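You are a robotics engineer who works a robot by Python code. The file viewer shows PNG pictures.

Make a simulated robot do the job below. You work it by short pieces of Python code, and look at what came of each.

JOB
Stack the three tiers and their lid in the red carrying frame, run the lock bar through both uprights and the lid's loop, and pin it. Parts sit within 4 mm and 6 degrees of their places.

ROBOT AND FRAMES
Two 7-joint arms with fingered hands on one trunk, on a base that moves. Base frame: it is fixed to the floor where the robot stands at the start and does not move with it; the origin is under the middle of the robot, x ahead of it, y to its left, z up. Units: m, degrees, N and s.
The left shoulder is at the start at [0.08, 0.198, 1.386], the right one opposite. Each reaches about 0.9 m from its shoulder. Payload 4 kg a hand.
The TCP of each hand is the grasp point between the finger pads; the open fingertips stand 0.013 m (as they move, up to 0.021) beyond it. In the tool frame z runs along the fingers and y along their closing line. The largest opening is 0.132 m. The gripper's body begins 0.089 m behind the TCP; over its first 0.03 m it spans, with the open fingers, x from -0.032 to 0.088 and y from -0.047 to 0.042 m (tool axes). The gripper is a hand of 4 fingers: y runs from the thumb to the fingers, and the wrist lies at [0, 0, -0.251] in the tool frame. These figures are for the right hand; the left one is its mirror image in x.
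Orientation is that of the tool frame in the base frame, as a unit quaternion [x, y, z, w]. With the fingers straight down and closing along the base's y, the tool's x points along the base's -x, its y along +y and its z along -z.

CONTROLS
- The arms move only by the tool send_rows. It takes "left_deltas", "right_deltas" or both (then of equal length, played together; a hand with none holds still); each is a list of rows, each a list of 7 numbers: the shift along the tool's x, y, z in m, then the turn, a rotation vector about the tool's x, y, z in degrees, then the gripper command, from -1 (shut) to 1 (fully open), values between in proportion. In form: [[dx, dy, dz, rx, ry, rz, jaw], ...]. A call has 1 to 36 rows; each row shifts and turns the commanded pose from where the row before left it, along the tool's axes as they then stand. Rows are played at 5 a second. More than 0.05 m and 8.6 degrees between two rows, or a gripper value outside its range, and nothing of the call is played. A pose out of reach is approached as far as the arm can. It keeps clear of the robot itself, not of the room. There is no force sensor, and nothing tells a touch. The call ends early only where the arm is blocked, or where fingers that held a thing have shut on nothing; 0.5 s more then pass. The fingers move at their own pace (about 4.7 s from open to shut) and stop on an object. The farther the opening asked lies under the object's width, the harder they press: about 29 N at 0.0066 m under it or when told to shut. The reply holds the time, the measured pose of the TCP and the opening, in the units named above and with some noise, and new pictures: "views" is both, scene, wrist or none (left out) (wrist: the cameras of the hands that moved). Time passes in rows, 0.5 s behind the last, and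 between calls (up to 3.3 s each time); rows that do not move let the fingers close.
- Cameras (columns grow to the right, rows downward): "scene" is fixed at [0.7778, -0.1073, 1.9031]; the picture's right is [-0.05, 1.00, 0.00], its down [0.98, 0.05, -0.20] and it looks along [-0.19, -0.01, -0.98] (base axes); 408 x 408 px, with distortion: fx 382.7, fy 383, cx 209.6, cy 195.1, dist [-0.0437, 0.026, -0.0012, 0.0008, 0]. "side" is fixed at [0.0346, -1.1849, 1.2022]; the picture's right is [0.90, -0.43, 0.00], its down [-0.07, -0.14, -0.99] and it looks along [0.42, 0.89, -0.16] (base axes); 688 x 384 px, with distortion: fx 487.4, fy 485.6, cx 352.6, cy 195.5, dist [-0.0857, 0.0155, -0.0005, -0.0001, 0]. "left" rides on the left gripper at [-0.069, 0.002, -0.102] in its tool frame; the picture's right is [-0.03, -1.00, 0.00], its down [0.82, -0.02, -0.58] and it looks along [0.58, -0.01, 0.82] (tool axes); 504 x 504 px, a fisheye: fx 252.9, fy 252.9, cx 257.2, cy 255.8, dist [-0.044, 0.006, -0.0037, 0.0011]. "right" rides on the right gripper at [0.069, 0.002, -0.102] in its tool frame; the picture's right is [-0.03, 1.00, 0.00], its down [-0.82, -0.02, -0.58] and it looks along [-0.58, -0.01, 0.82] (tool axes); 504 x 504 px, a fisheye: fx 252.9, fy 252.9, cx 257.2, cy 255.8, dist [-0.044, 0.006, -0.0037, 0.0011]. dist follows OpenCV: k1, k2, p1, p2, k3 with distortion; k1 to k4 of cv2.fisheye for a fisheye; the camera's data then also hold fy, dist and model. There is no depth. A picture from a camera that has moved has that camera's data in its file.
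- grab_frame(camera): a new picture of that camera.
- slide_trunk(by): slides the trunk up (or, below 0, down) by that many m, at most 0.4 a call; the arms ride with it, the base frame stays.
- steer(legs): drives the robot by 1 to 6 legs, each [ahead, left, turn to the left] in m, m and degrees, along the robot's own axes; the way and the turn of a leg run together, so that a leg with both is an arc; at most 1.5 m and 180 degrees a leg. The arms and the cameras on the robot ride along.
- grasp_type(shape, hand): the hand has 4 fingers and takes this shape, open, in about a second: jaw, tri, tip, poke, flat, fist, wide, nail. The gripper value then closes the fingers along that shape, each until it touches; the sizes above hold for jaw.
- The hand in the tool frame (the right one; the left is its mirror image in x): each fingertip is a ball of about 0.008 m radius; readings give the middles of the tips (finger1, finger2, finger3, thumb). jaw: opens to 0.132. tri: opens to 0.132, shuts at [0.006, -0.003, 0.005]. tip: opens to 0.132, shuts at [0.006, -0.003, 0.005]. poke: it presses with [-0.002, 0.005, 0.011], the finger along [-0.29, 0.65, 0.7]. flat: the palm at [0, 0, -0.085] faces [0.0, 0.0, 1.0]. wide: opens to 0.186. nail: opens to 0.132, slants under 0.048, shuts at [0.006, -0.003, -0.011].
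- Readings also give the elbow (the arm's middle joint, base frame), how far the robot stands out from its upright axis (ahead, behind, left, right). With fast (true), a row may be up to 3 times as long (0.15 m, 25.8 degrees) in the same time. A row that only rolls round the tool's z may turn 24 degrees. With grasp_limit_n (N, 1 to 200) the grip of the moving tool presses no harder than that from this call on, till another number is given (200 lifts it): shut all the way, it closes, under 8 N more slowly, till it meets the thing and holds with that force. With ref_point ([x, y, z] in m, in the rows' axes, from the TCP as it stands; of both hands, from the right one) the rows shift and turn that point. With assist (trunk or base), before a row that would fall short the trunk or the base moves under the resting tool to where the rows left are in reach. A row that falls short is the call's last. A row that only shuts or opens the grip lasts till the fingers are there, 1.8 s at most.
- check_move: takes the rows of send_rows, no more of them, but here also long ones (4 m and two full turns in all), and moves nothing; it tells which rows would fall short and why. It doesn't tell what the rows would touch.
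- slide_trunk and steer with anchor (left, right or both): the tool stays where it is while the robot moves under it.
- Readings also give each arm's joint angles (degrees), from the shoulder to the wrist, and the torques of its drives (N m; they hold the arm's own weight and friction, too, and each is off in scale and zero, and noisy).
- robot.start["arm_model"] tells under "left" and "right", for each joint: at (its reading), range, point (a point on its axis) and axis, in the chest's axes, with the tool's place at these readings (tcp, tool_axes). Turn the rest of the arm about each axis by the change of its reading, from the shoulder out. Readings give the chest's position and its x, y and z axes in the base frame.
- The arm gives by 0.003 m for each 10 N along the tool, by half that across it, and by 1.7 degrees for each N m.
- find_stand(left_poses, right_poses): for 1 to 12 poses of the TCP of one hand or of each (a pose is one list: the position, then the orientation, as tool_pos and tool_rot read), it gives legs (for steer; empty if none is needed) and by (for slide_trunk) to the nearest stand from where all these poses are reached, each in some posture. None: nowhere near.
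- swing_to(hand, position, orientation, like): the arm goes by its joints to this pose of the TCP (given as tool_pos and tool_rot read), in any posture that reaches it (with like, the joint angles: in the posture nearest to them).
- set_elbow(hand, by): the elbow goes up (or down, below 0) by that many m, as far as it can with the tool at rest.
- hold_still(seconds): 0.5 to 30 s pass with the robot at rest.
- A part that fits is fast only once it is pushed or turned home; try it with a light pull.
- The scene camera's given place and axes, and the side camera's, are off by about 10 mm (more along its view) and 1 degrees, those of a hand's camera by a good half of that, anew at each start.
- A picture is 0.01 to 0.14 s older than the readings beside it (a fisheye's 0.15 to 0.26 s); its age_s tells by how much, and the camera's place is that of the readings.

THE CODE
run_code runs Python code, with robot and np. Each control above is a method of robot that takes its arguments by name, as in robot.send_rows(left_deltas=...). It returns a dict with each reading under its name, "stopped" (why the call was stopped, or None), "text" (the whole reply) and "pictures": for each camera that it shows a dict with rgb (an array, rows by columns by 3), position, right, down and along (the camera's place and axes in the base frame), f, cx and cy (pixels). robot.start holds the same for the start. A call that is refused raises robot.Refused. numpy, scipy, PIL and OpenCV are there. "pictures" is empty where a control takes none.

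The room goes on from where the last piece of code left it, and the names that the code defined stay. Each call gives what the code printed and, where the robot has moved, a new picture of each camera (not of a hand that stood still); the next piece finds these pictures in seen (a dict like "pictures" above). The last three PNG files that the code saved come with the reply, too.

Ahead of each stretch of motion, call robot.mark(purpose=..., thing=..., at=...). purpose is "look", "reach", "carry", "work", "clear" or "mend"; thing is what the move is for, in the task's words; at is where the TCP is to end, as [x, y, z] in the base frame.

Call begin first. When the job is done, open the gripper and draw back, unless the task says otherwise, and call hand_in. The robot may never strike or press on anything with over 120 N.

Request:
begin()

```text
The code runs in /workdir/runs/start0.
time_s: 0.0
left_tool_pos: [0.3123, 0.0604, 0.9869]
left_tool_rot: [0.001, 1.0, 0.0, 0.0]
left_opening: 0.1317
left_shape: jaw
left_fingertips: [[-0.0182, 0.0743, 0.0051], [0.0179, 0.0741, 0.0057], [0.0186, -0.0745, 0.0052], [-0.0177, -0.0747, 0.0053]]
left_joint angles: [-30.6, -56.1, 84.1, 83.4, 122.1, 145.2, -117.3]
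left_joint torques: [-0.44, 2.78, 10.92, 6.06, 0.09, -0.02, -0.08]
left_elbow: [0.054, 0.2108, 1.1607]
right_tool_pos: [0.358, -0.2866, 0.9874]
right_tool_rot: [0.0, 1.0, 0.0, 0.0]
right_opening: 0.1319
right_shape: jaw
right_fingertips: [[0.0185, 0.0749, 0.0046], [-0.0184, 0.0738, 0.0043], [-0.018, -0.0746, 0.0055], [0.0181, -0.074, 0.0042]]
right_joint angles: [17.7, -41.7, 71.6, 87.0, 109.7, 159.6, 2.1]
right_joint torques: [0.2, 3.99, 9.95, 5.59, -0.07, -0.02, -0.08]
right_elbow: [0.0836, -0.198, 1.1337]
trunk travel left (down, up): [-0.795, 0.045]
robot x, y, heading: [0.0016, 0.0014, -0.0]
stands out: [0.407, 0.275, 0.346, 0.369]
chest position: [0.0006, -0.0013, 1.3854]
chest axes: [[1.0, 0.0, -0.0008], [0.0, 1.0, 0.0003], [0.0008, -0.0003, 1.0]]
at 0 s; pictures: scene, right, left, side
```

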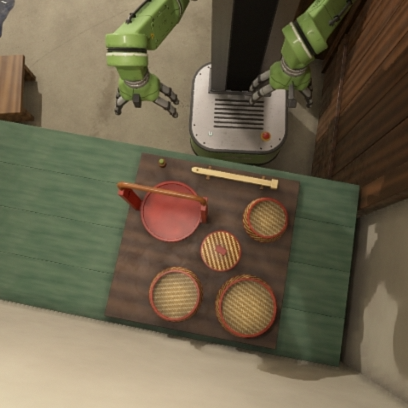

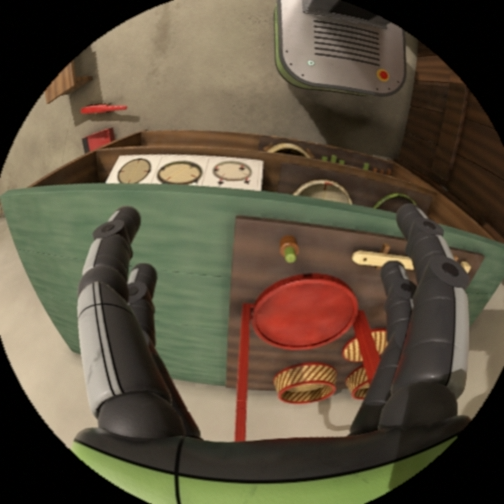

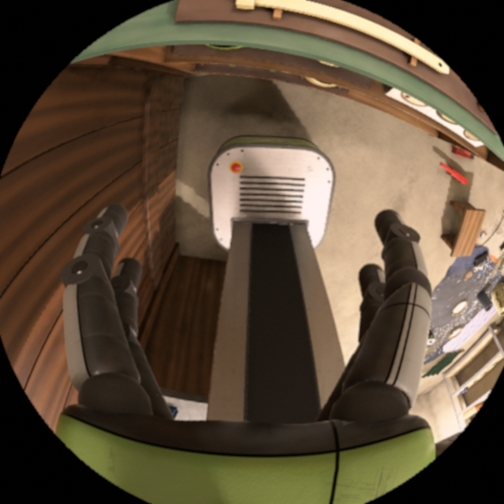

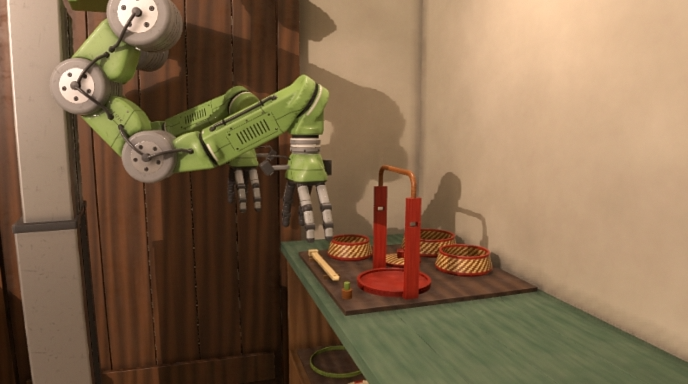

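```python
import cv2, PIL.Image as Im
S=robot.start
print(S.keys())
for k,p in S['pictures'].items():
    print(k,{a:b for a,b in p.items() if a!='rgb'})
print(S['arm_model'])
def crop(p,box,name,k=5):
    im=Im.fromarray(p['rgb'] if isinstance(p,dict) else p).crop(box)
    im=im.resize((im.width*k,im.height*k),Im.BICUBIC); im.save(name)
P=S['pictures']
crop(P['scene'],(100,140,310,350),'a.png',5)
crop(P['side'],(290,150,510,320),'b.png',6)
crop(P['right'],(220,210,490,450),'c.png',4)
```

```text
dict_keys(['stopped', 'text', 'time_s', 'left_tool_pos', 'left_tool_rot', 'left_opening', 'left_shape', 'left_fingertips', 'left_joint angles', 'left_joint torques', 'left_elbow', 'right_tool_pos', 'right_tool_rot', 'right_opening', 'right_shape', 'right_fingertips', 'right_joint angles', 'right_joint torques', 'right_elbow', 'trunk travel left (down, up)', 'robot x, y, heading', 'stands out', 'chest position', 'chest axes', 'pictures', 'arm_model'])
scene {'position': array([ 0.7778, -0.1073,  1.9031]), 'right': array([-0.0495,  0.9988,  0.    ]), 'down': array([ 0.9796,  0.0485, -0.1951]), 'along': array([-0.1949, -0.0097, -0.9808]), 'f': 382.7, 'cx': 209.6, 'cy': 195.1, 'fy': 383.0, 'dist': array([-0.0437,  0.026 , -0.0012,  0.0008,  0.    ]), 'model': 'radial', 'age_s': 0.039}
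right {'position': array([ 0.2893, -0.2848,  1.0899]), 'right': array([0.0257, 0.9997, 0.0015]), 'down': array([ 0.8165, -0.0219,  0.5769]), 'along': array([ 0.5768, -0.0136, -0.8168]), 'f': 252.9, 'cx': 257.2, 'cy': 255.8, 'fy': 252.9, 'dist': array([-0.044 ,  0.006 , -0.0037,  0.0011]), 'model': 'fisheye', 'age_s': 0.187}
left {'position': array([0.3795, 0.0638, 1.0886]), 'right': array([ 2.620e-02, -9.997e-01,  9.000e-04]), 'down': array([-0.8164, -0.0208,  0.5771]), 'along': array([-0.5769, -0.0158, -0.8167]), 'f': 252.9, 'cx': 257.2, 'cy': 255.8, 'fy': 252.9, 'dist': array([-0.044 ,  0.006 , -0.0037,  0.0011]), 'model': 'fisheye', 'age_s': 0.194}
side {'position': array([ 0.0346, -1.1849,  1.2022]), 'right': array([ 0.9037, -0.4282,  0.    ]), 'down': array([-0.0685, -0.1447, -0.9871]), 'along': array([ 0.4227,  0.892 , -0.1601]), 'f': 487.4, 'cx': 352.6, 'cy': 195.5, 'fy': 485.6, 'dist': array([-0.0857,  0.0155, -0.0005, -0.0001,  0.    ]), 'model': 'radial', 'age_s': 0.024}
{'left': {'at': [-30.56, -56.07, 84.09, 83.44, 122.1, 145.19, -117.35], 'range': [[-107.0, 107.0], [-66.0, 124.0], [-26.0, 95.0], [2.0, 147.0], [-164.0, 164.0], [-164.0, 164.0], [-172.0, 172.0]], 'point': [[0.0789, 0.1979, 0.1002], [0.0789, 0.1979, 0.0001], [-0.041, 0.2687, -0.0937], [0.0544, 0.2124, -0.2249], [0.144, 0.1595, -0.2227], [0.3103, 0.0614, -0.1466], [0.3103, 0.0613, -0.2166]], 'axis': [[-0.0008, 0.0003, 1.0], [-0.5084, -0.8611, -0.0002], [-0.5084, -0.8611, -0.0002], [-0.5084, -0.8611, -0.0002], [-0.8011, 0.4731, -0.3665], [-0.3983, 0.7695, 0.4992], [-0.0009, 0.0007, 1.0]], 'slides': [False, False, False, False, False, False, False], 'tcp': [0.3105, 0.0612, -0.398], 'tool_axes': [[-1.0, -0.0001, -0.0009], [-0.0001, 1.0, -0.0007], [0.0009, -0.0007, -1.0]]}, 'right': {'at': [17.67, -41.71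, 71.63, 87.01, 109.74, 159.65, 2.08], 'range': [[-107.0, 107.0], [-66.0, 124.0], [-26.0, 95.0], [2.0, 147.0], [-164.0, 164.0], [-164.0, 164.0], [-172.0, 172.0]], 'point': [[0.0789, -0.1971, 0.1003], [0.0789, -0.1971, 0.0003], [-0.0274, -0.1633, -0.1252], [0.0822, -0.1982, -0.2527], [0.1807, -0.2296, -0.2405], [0.3569, -0.2857, -0.1464], [0.357, -0.2857, -0.2164]], 'axis': [[0.0008, -0.0003, -1.0], [-0.3035, -0.9528, 0.0], [-0.3035, -0.9528, 0.0], [-0.3035, -0.9528, 0.0], [0.8491, -0.2704, 0.4538], [0.8658, 0.0312, -0.4994], [0.001, -0.0003, -1.0]], 'slides': [False, False, False, False, False, False, False], 'tcp': [0.3571, -0.2858, -0.3977], 'tool_axes': [[-1.0, 0.0001, -0.0009], [0.0001, 1.0, -0.0003], [0.001, -0.0003, -1.0]]}}
at 0 s; pictures: a.png, b.png, c.png
```

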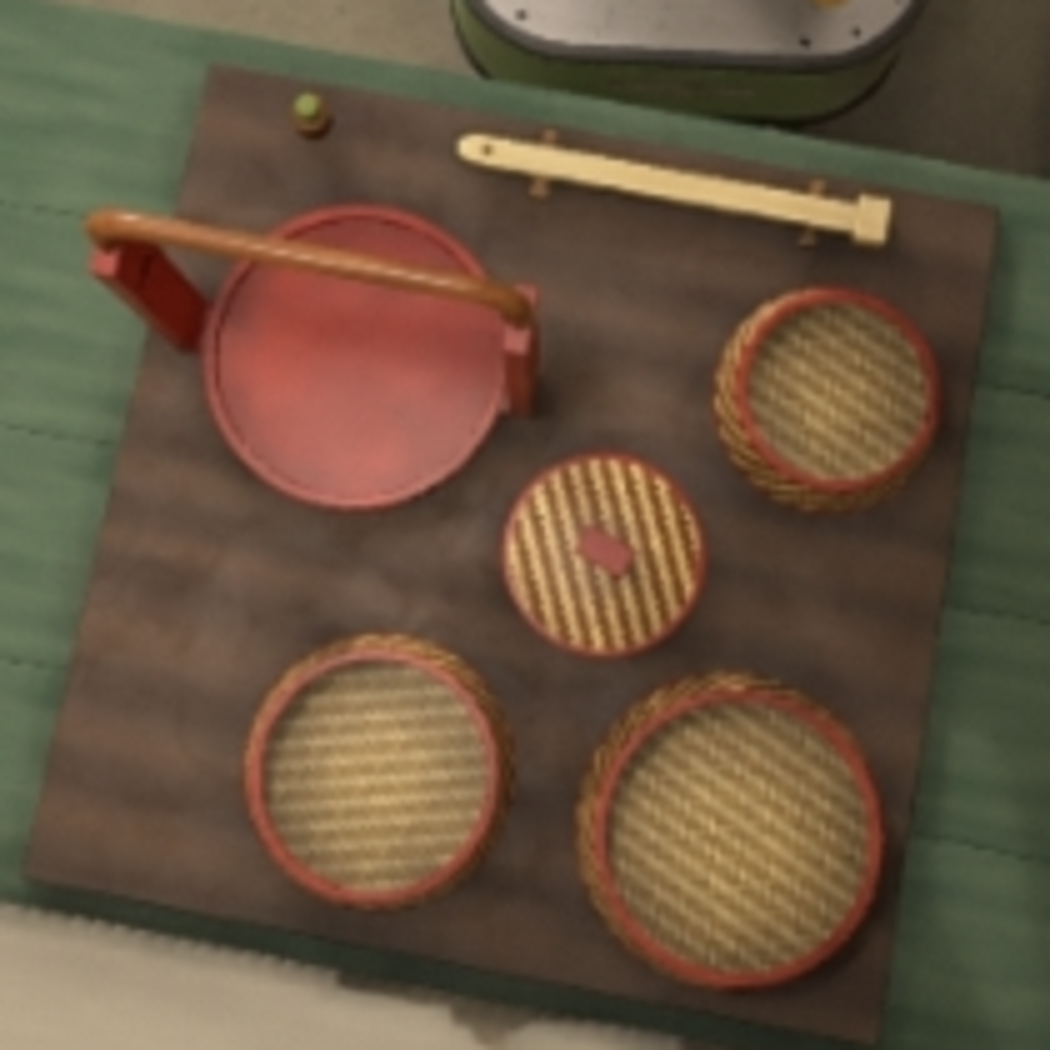

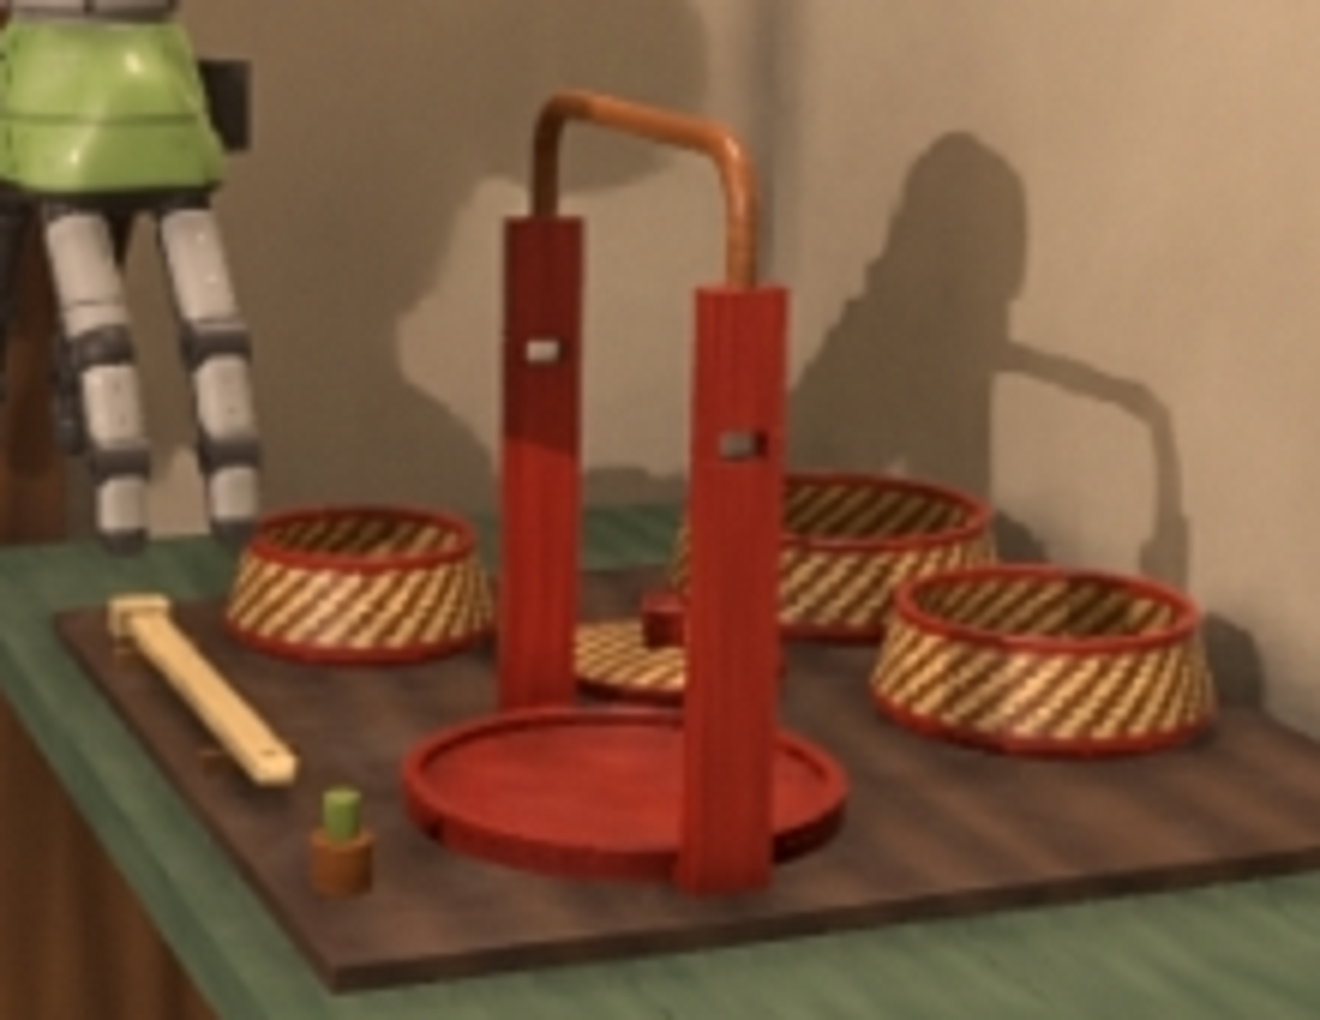

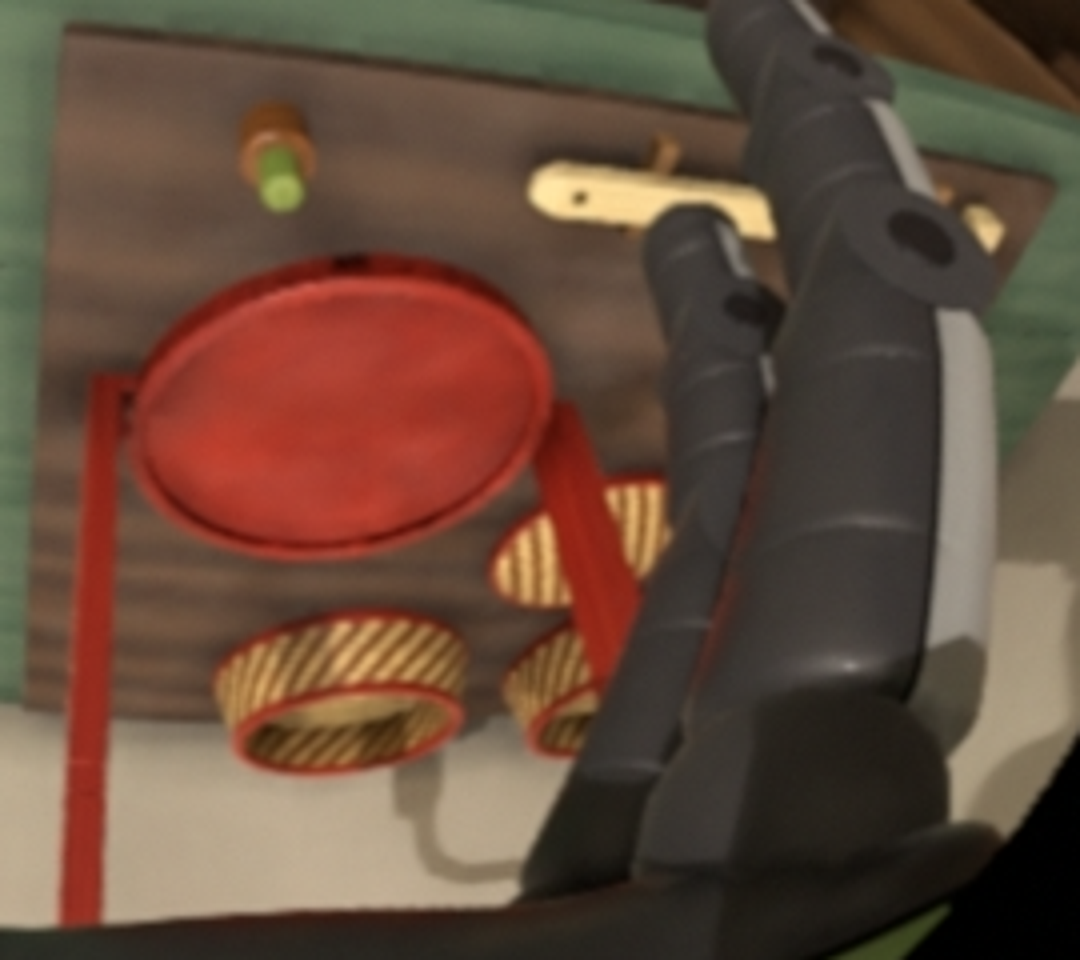

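```python
from scipy.spatial.transform import Rotation as Rot
from scipy.optimize import least_squares
import PIL.ImageDraw as ID
np.set_printoptions(precision=4,suppress=True,linewidth=150)
def avg(cam,n=6):
    L=[];
    for i in range(n):
        r=robot.grab_frame(camera=cam); p=r['pictures'][cam]; L.append(p)
    p=dict(L[-1]); p['rgb']=np.mean([q['rgb'].astype(float) for q in L],0).round().astype(np.uint8)
    for k in ['position','right','down','along']:
        p[k]=np.mean([q[k] for q in L],0)
    return p
def RM(p):
    M=np.array([p['right'],p['down'],p['along']],float); u,s,v=np.linalg.svd(M); return u@v
def proj(p,X):
    X=np.atleast_2d(np.array(X,float)); c=(X-p['position'])@RM(p).T
    d=p['dist']
    if p['model']=='fisheye':
        r=np.hypot(c[:,0],c[:,1]); th=np.arctan2(r,c[:,2])
        td=th*(1+d[0]*th**2+d[1]*th**4+d[2]*th**6+d[3]*th**8)
        x=td*c[:,0]/np.maximum(r,1e-12); y=td*c[:,1]/np.maximum(r,1e-12)
    else:
        a=c[:,0]/c[:,2]; b=c[:,1]/c[:,2]; r2=a*a+b*b
        k=1+d[0]*r2+d[1]*r2**2+d[4]*r2**3
        x=a*k+2*d[2]*a*b+d[3]*(r2+2*a*a); y=b*k+d[2]*(r2+2*b*b)+2*d[3]*a*b
    return np.stack([p['f']*x+p['cx'],p['fy']*y+p['cy']],1)
def ray(p,uv):
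    uv=np.atleast_2d(np.array(uv,float)); x=(uv[:,0]-p['cx'])/p['f']; y=(uv[:,1]-p['cy'])/p['fy']; d=p['dist']
    if p['model']=='fisheye':
        td=np.hypot(x,y); th=td.copy()
        for i in range(30): th=td/(1+d[0]*th**2+d[1]*th**4+d[2]*th**6+d[3]*th**8)
        c=np.stack([np.sin(th)*x/np.maximum(td,1e-12),np.sin(th)*y/np.maximum(td,1e-12),np.cos(th)],1)
    else:
        a=x.copy();b=y.copy()
        for i in range(30):
            r2=a*a+b*b;k=1+d[0]*r2+d[1]*r2**2+d[4]*r2**3
            a,b=(x-2*d[2]*a*b-d[3]*(r2+2*a*a))/k,(y-d[2]*(r2+2*b*b)-2*d[3]*a*b)/k
        c=np.stack([a,b,np.ones_like(a)],1); c/=np.linalg.norm(c,axis=1)[:,None]
    return c@RM(p)
def onz(p,uv,z):
    d=ray(p,uv); t=(z-p['position'][2])/d[:,2]; return p['position']+d*t[:,None]
def tri(obs):
    A=np.zeros((3,3));b=np.zeros(3)
    for p,uv in obs:
        d=ray(p,uv)[0]; M=np.eye(3)-np.outer(d,d); A+=M;b+=M@p['position']
    X=np.linalg.solve(A,b)
    return X,[ (proj(p,X)[0]-np.array(uv)).round(1) for p,uv in obs]
def crop(p,box,name,k=5,pts=None,grid=10,gamma=1.0,lines=None):
    rgb=p['rgb'] if isinstance(p,dict) else p
    if gamma!=1: rgb=(255*(rgb/255.)**gamma).astype(np.uint8)
    im=Im.fromarray(rgb).crop(box)
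    im=im.resize((im.width*k,im.height*k),Im.BICUBIC); d=ID.Draw(im)
    f=lambda u,v:((u-box[0]+.5)*k,(v-box[1]+.5)*k)
    if grid:
        for u in range(-(-box[0]//grid)*grid,box[2],grid):
            x=f(u,0)[0]; d.line([x,0,x,8],fill='cyan'); d.text((x+2,8),str(u),fill='cyan')
        for v in range(-(-box[1]//grid)*grid,box[3],grid):
            y=f(0,v)[1]; d.line([0,y,8,y],fill='cyan'); d.text((10,y-4),str(v),fill='cyan')
    if pts is not None:
        for u,v in pts:
            x,y=f(u,v); d.ellipse([x-1.5,y-1.5,x+1.5,y+1.5],fill='cyan')
    if lines is not None:
        for L in lines: d.line([f(u,v) for u,v in L],fill='cyan',width=1)
    im.save(name)
A0={c:avg(c,8) for c in ['scene','side','right','left']}
crop(A0['scene'],(110,145,230,255),'a.png',10,gamma=.8)
crop(A0['scene'],(140,185,300,345),'b.png',8,gamma=.8)
crop(A0['side'],(295,225,445,320),'c.png',10,gamma=.8)
```

```text
at 0 s; pictures: a.png, b.png, c.png
```

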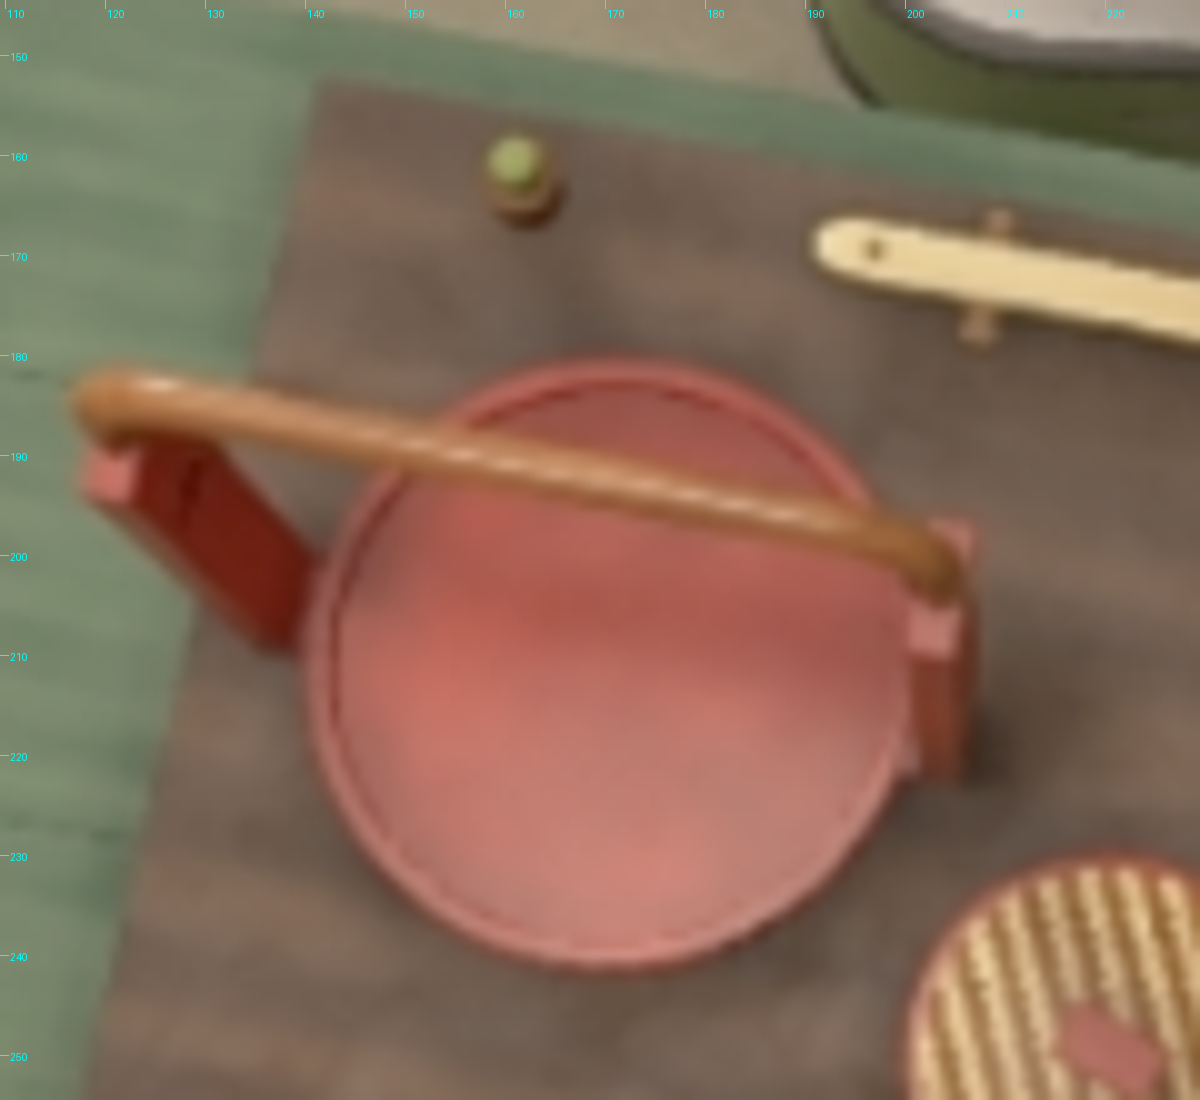

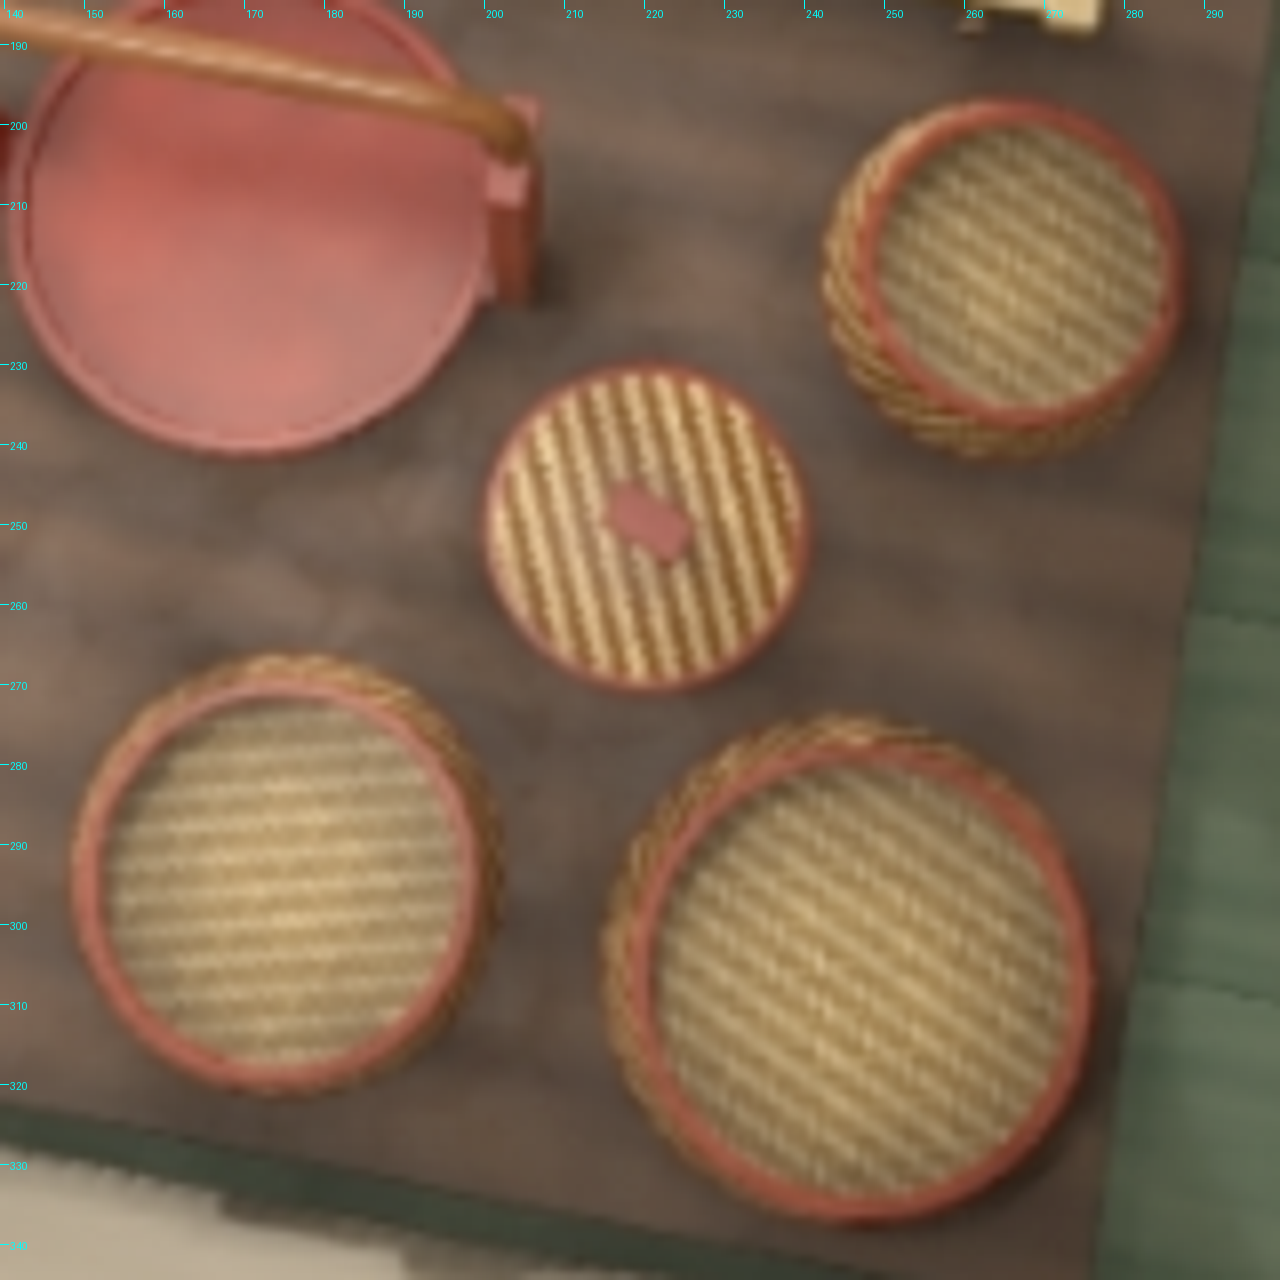

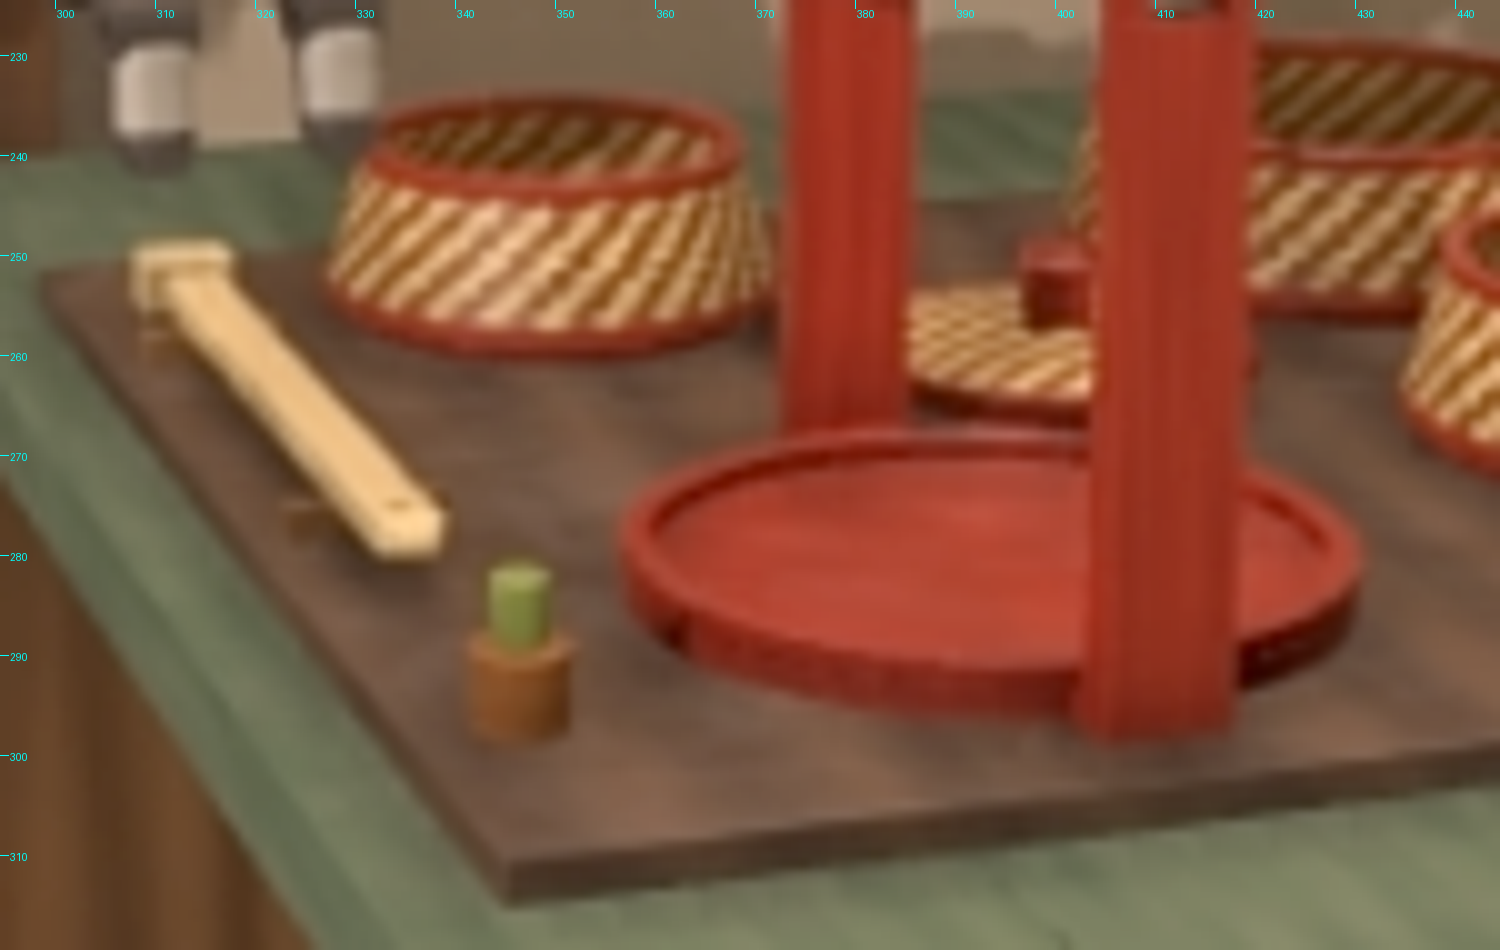

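```python
crop(A0['side'],(360,155,440,235),'a.png',14,gamma=.8)
crop(A0['side'],(395,215,550,305),'b.png',9,gamma=.8)
crop(A0['right'],(220,205,400,405),'c.png',7,gamma=.8)
```

```text
at 0 s; pictures: a.png, b.png, c.png
```

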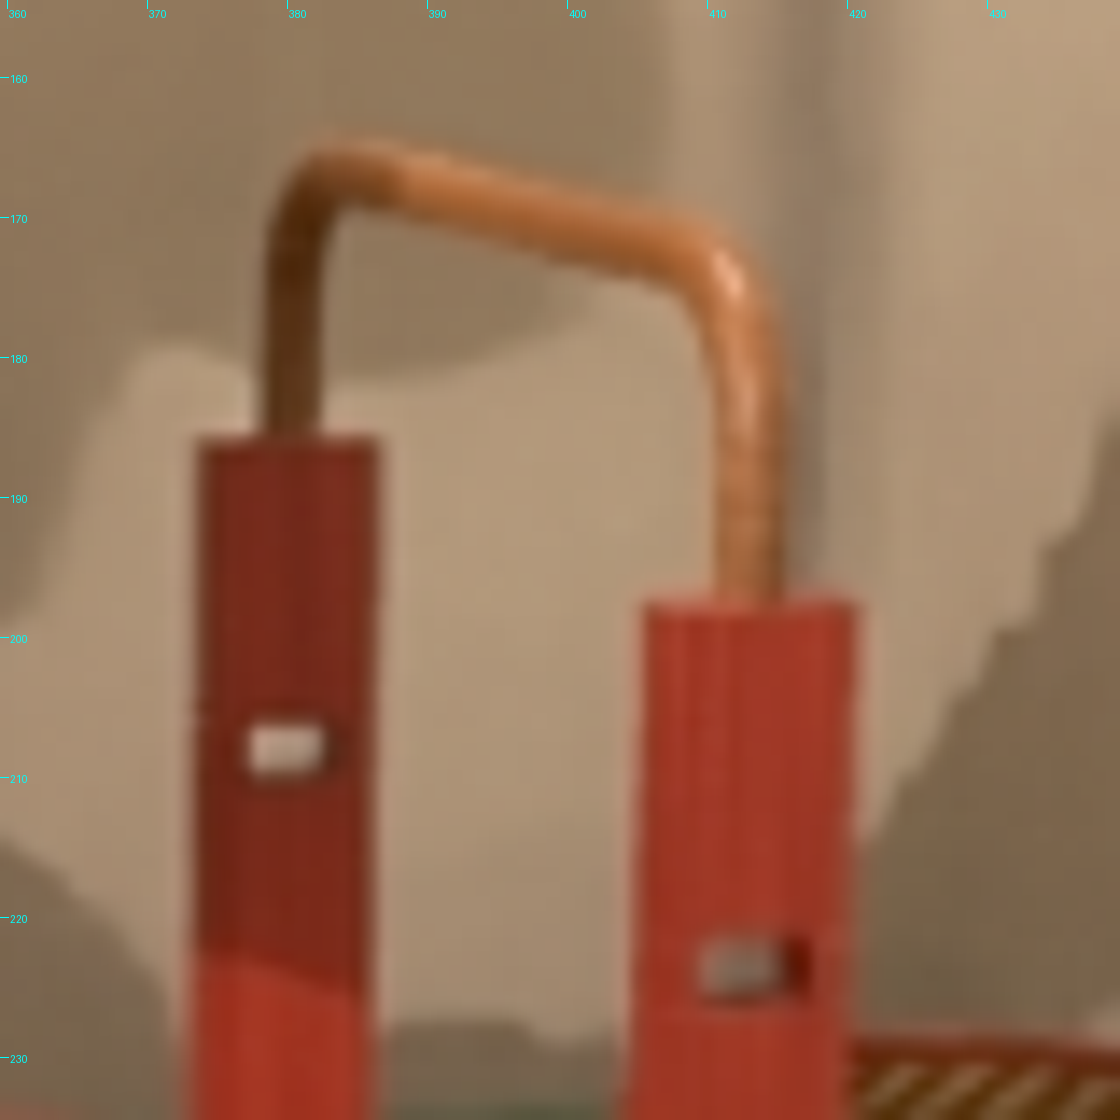

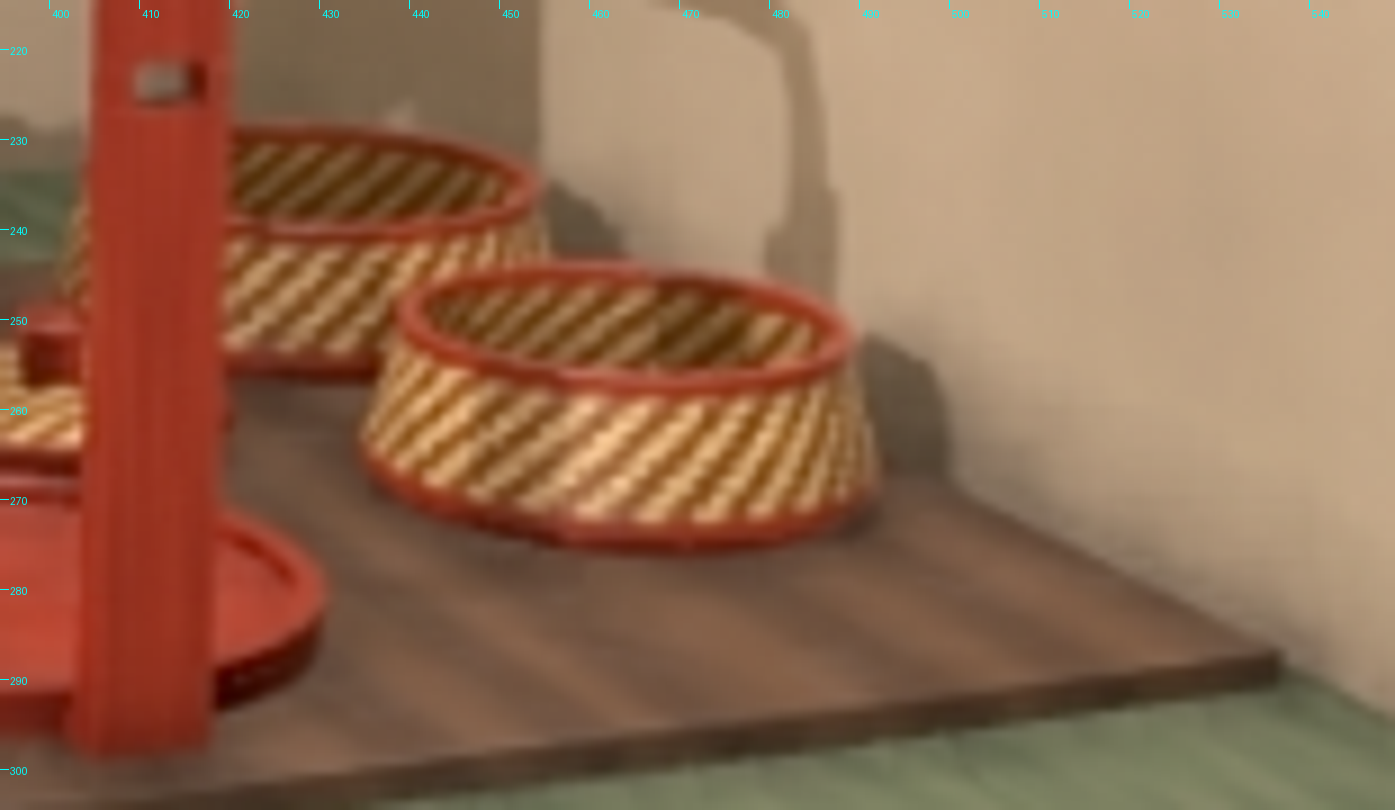

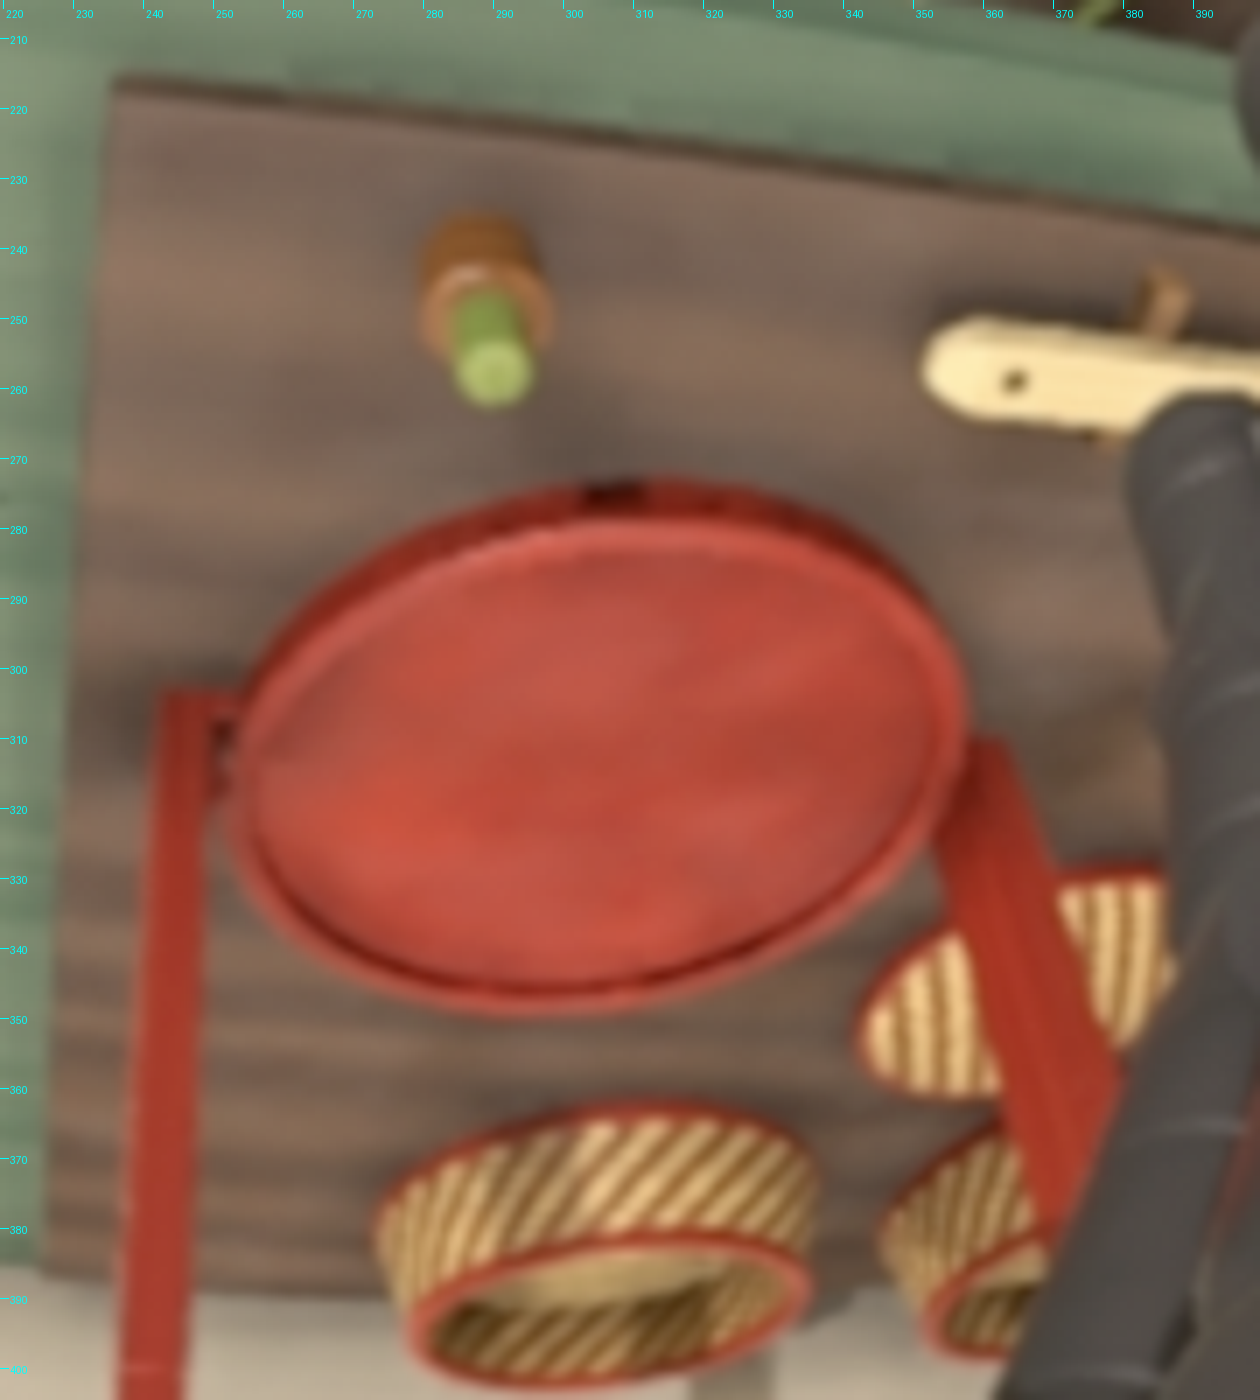

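```python
crop(A0['scene'],(180,150,310,245),'a.png',10,gamma=.8)
crop(A0['left'],(160,0,480,110),'b.png',5,gamma=.8)
crop(A0['scene'],(90,20,320,130),'c.png',7,gamma=.8)
```

```text
at 0 s; pictures: a.png, b.png, c.png
```

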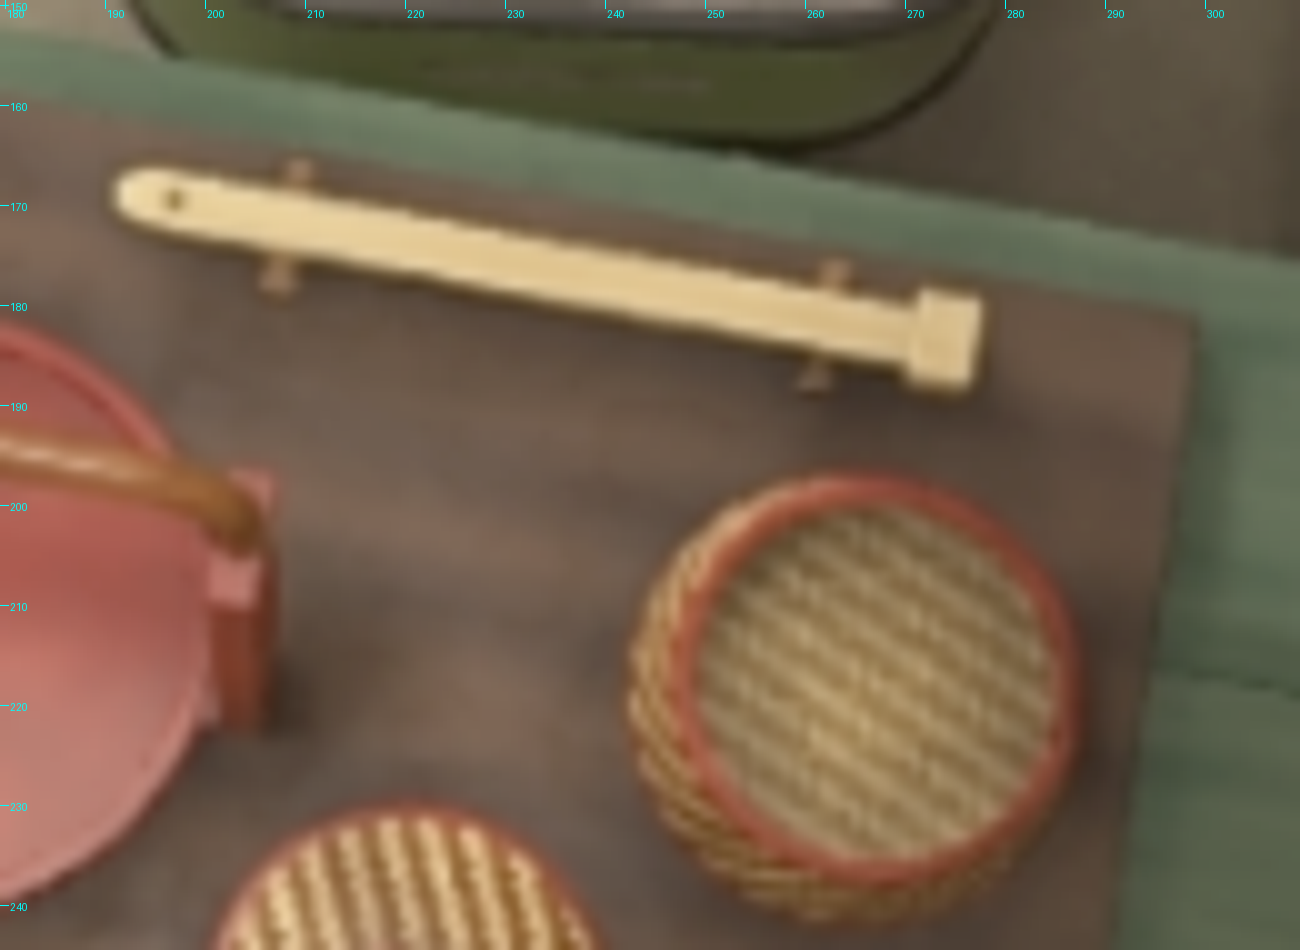

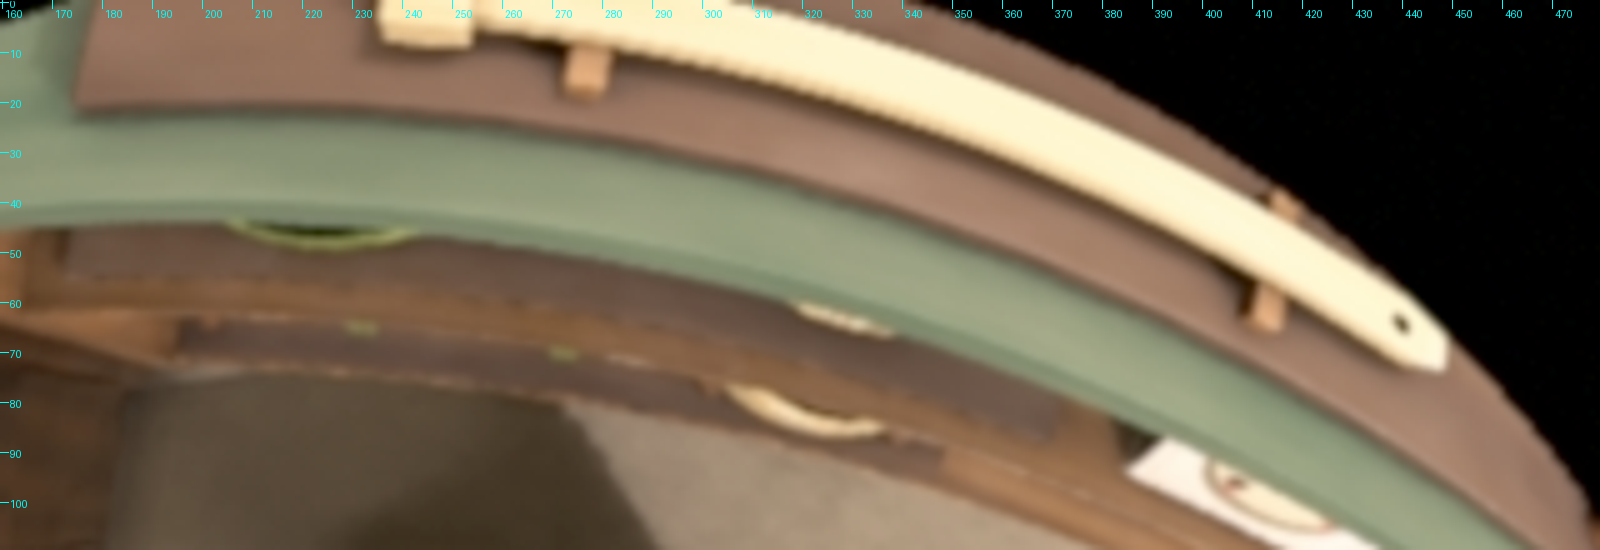

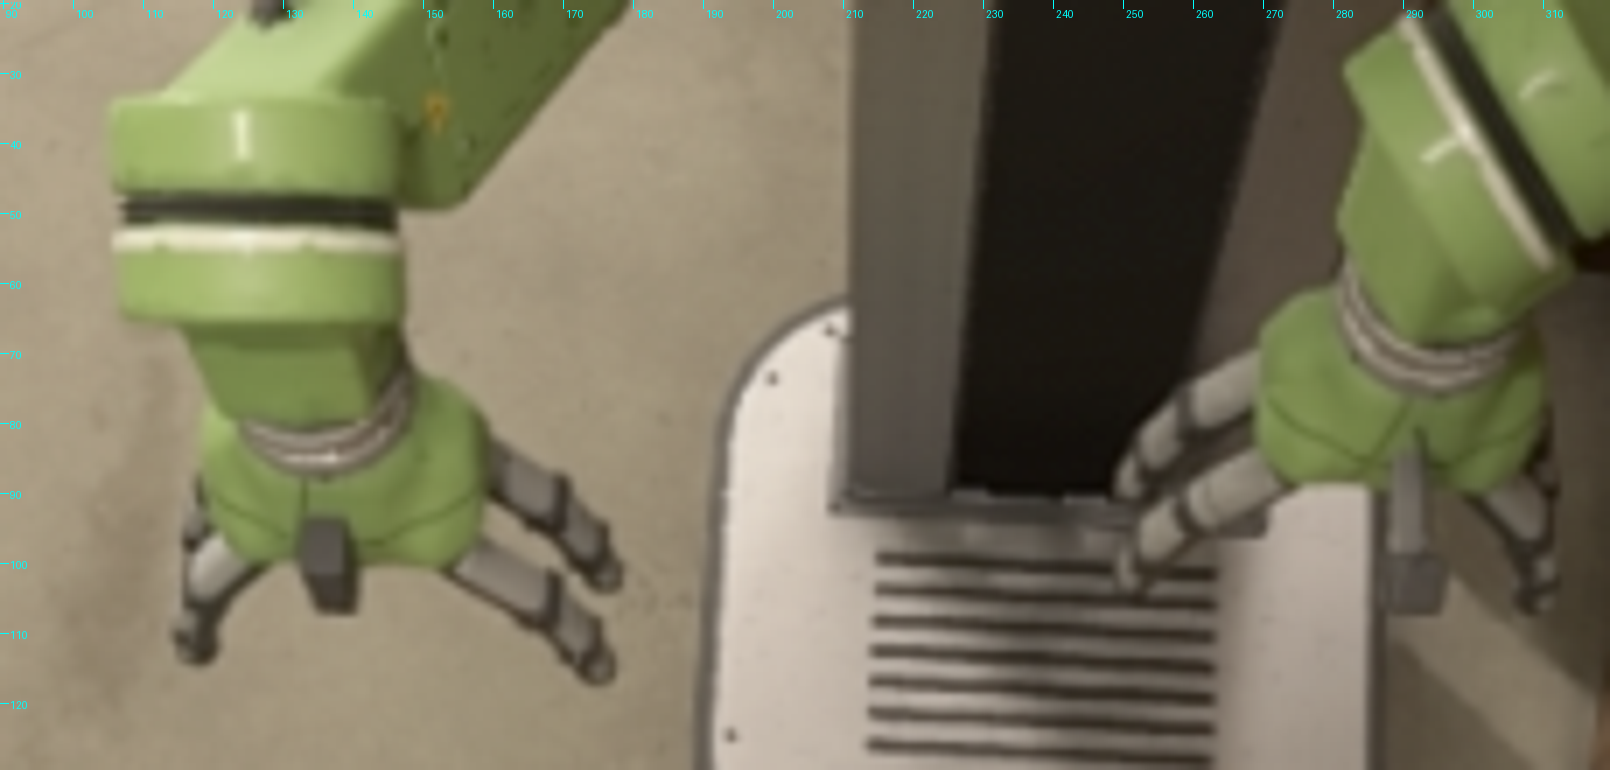

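```python
pts={'FR':{'scene':(141.5,152.3),'side':(345.3,310.5),'right':(235.3,218.2)},
'FL':{'scene':(299.3,181.0),'side':(298.3,251.7),'left':(174.5,21.0),'right':(483.7,254.8)},
'BR':{'scene':(104.6,315.2),'side':(536.8,286.7),'right':(225.3,386.8)},
'hole':{'scene':(196.9,169.4),'side':(334.4,274.8),'right':(364.5,258.9),'left':(439.7,64.2)},
'pin':{'scene':(161.0,160.4),'side':(346.5,281.8),'right':(290.1,257.7)}}
for k,o in pts.items(): print(k,tri([(A0[c],uv) for c,uv in o.items()]))
def tips(r,h):
    R=Rot.from_quat(r[h+'_tool_rot']); return R.apply(r[h+'_fingertips'])+r[h+'_tool_pos']
T=np.vstack([tips(S,'left'),tips(S,'right')])
print(T, proj(A0['scene'],T),proj(A0['side'],T))
crop(A0['scene'],(100,70,320,130),'a.png',7,gamma=.8,pts=proj(A0['scene'],T))
crop(A0['side'],(220,160,345,250),'b.png',11,gamma=.7,pts=proj(A0['side'],T))
crop(A0['right'],(80,180,460,320),'c.png',4,gamma=.7,pts=proj(A0['right'],T[4:]),grid=20)
```

```text
FR (array([ 0.4334, -0.3209,  0.8047]), [array([ 2.7, -1.7]), array([2.6, 0.6]), array([-4. ,  1.2])])
FL (array([0.4946, 0.1539, 0.8071]), [array([ 3.4, -3.2]), array([ 1.5, -1.2]), array([ 2.6, -2.3]), array([-3.8, -1.6])])
BR (array([ 0.9083, -0.3858,  0.805 ]), [array([ 2.6, -1.7]), array([ 3.1, -0.9]), array([-0.7, -0.3])])
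hole (array([ 0.4816, -0.1505,  0.8269]), [array([ 2.9, -2.6]), array([ 2. , -0.7]), array([-5.6, -1.4]), array([-0. , -2.1])])
pin (array([ 0.467 , -0.2548,  0.8431]), [array([ 2.8, -1.7]), array([ 2.7, -0.2]), array([-4.6, -0.2])])
[[ 0.3306  0.1347  0.9818]
 [ 0.2945  0.1345  0.9812]
 [ 0.2936 -0.0141  0.9817]
 [ 0.3299 -0.0143  0.9816]
 [ 0.3395 -0.2117  0.9828]
 [ 0.3764 -0.2128  0.9831]
 [ 0.376  -0.3612  0.9819]
 [ 0.3399 -0.3606  0.9832]] [[311.3449  99.928 ]
 [311.1492  87.2119]
 [254.4323  83.9991]
 [253.9742  96.8742]
 [177.7579  96.6317]
 [176.3545 109.866 ]
 [119.1609 107.417 ]
 [120.6532  94.2602]] [[244.6295 197.7803]
 [231.5571 198.9281]
 [243.4905 207.8886]
 [258.0246 206.805 ]
 [286.0412 221.2587]
 [302.6496 219.6853]
 [329.0555 235.2332]
 [310.8805 236.4681]]
at 0 s; pictures: a.png, b.png, c.png
```

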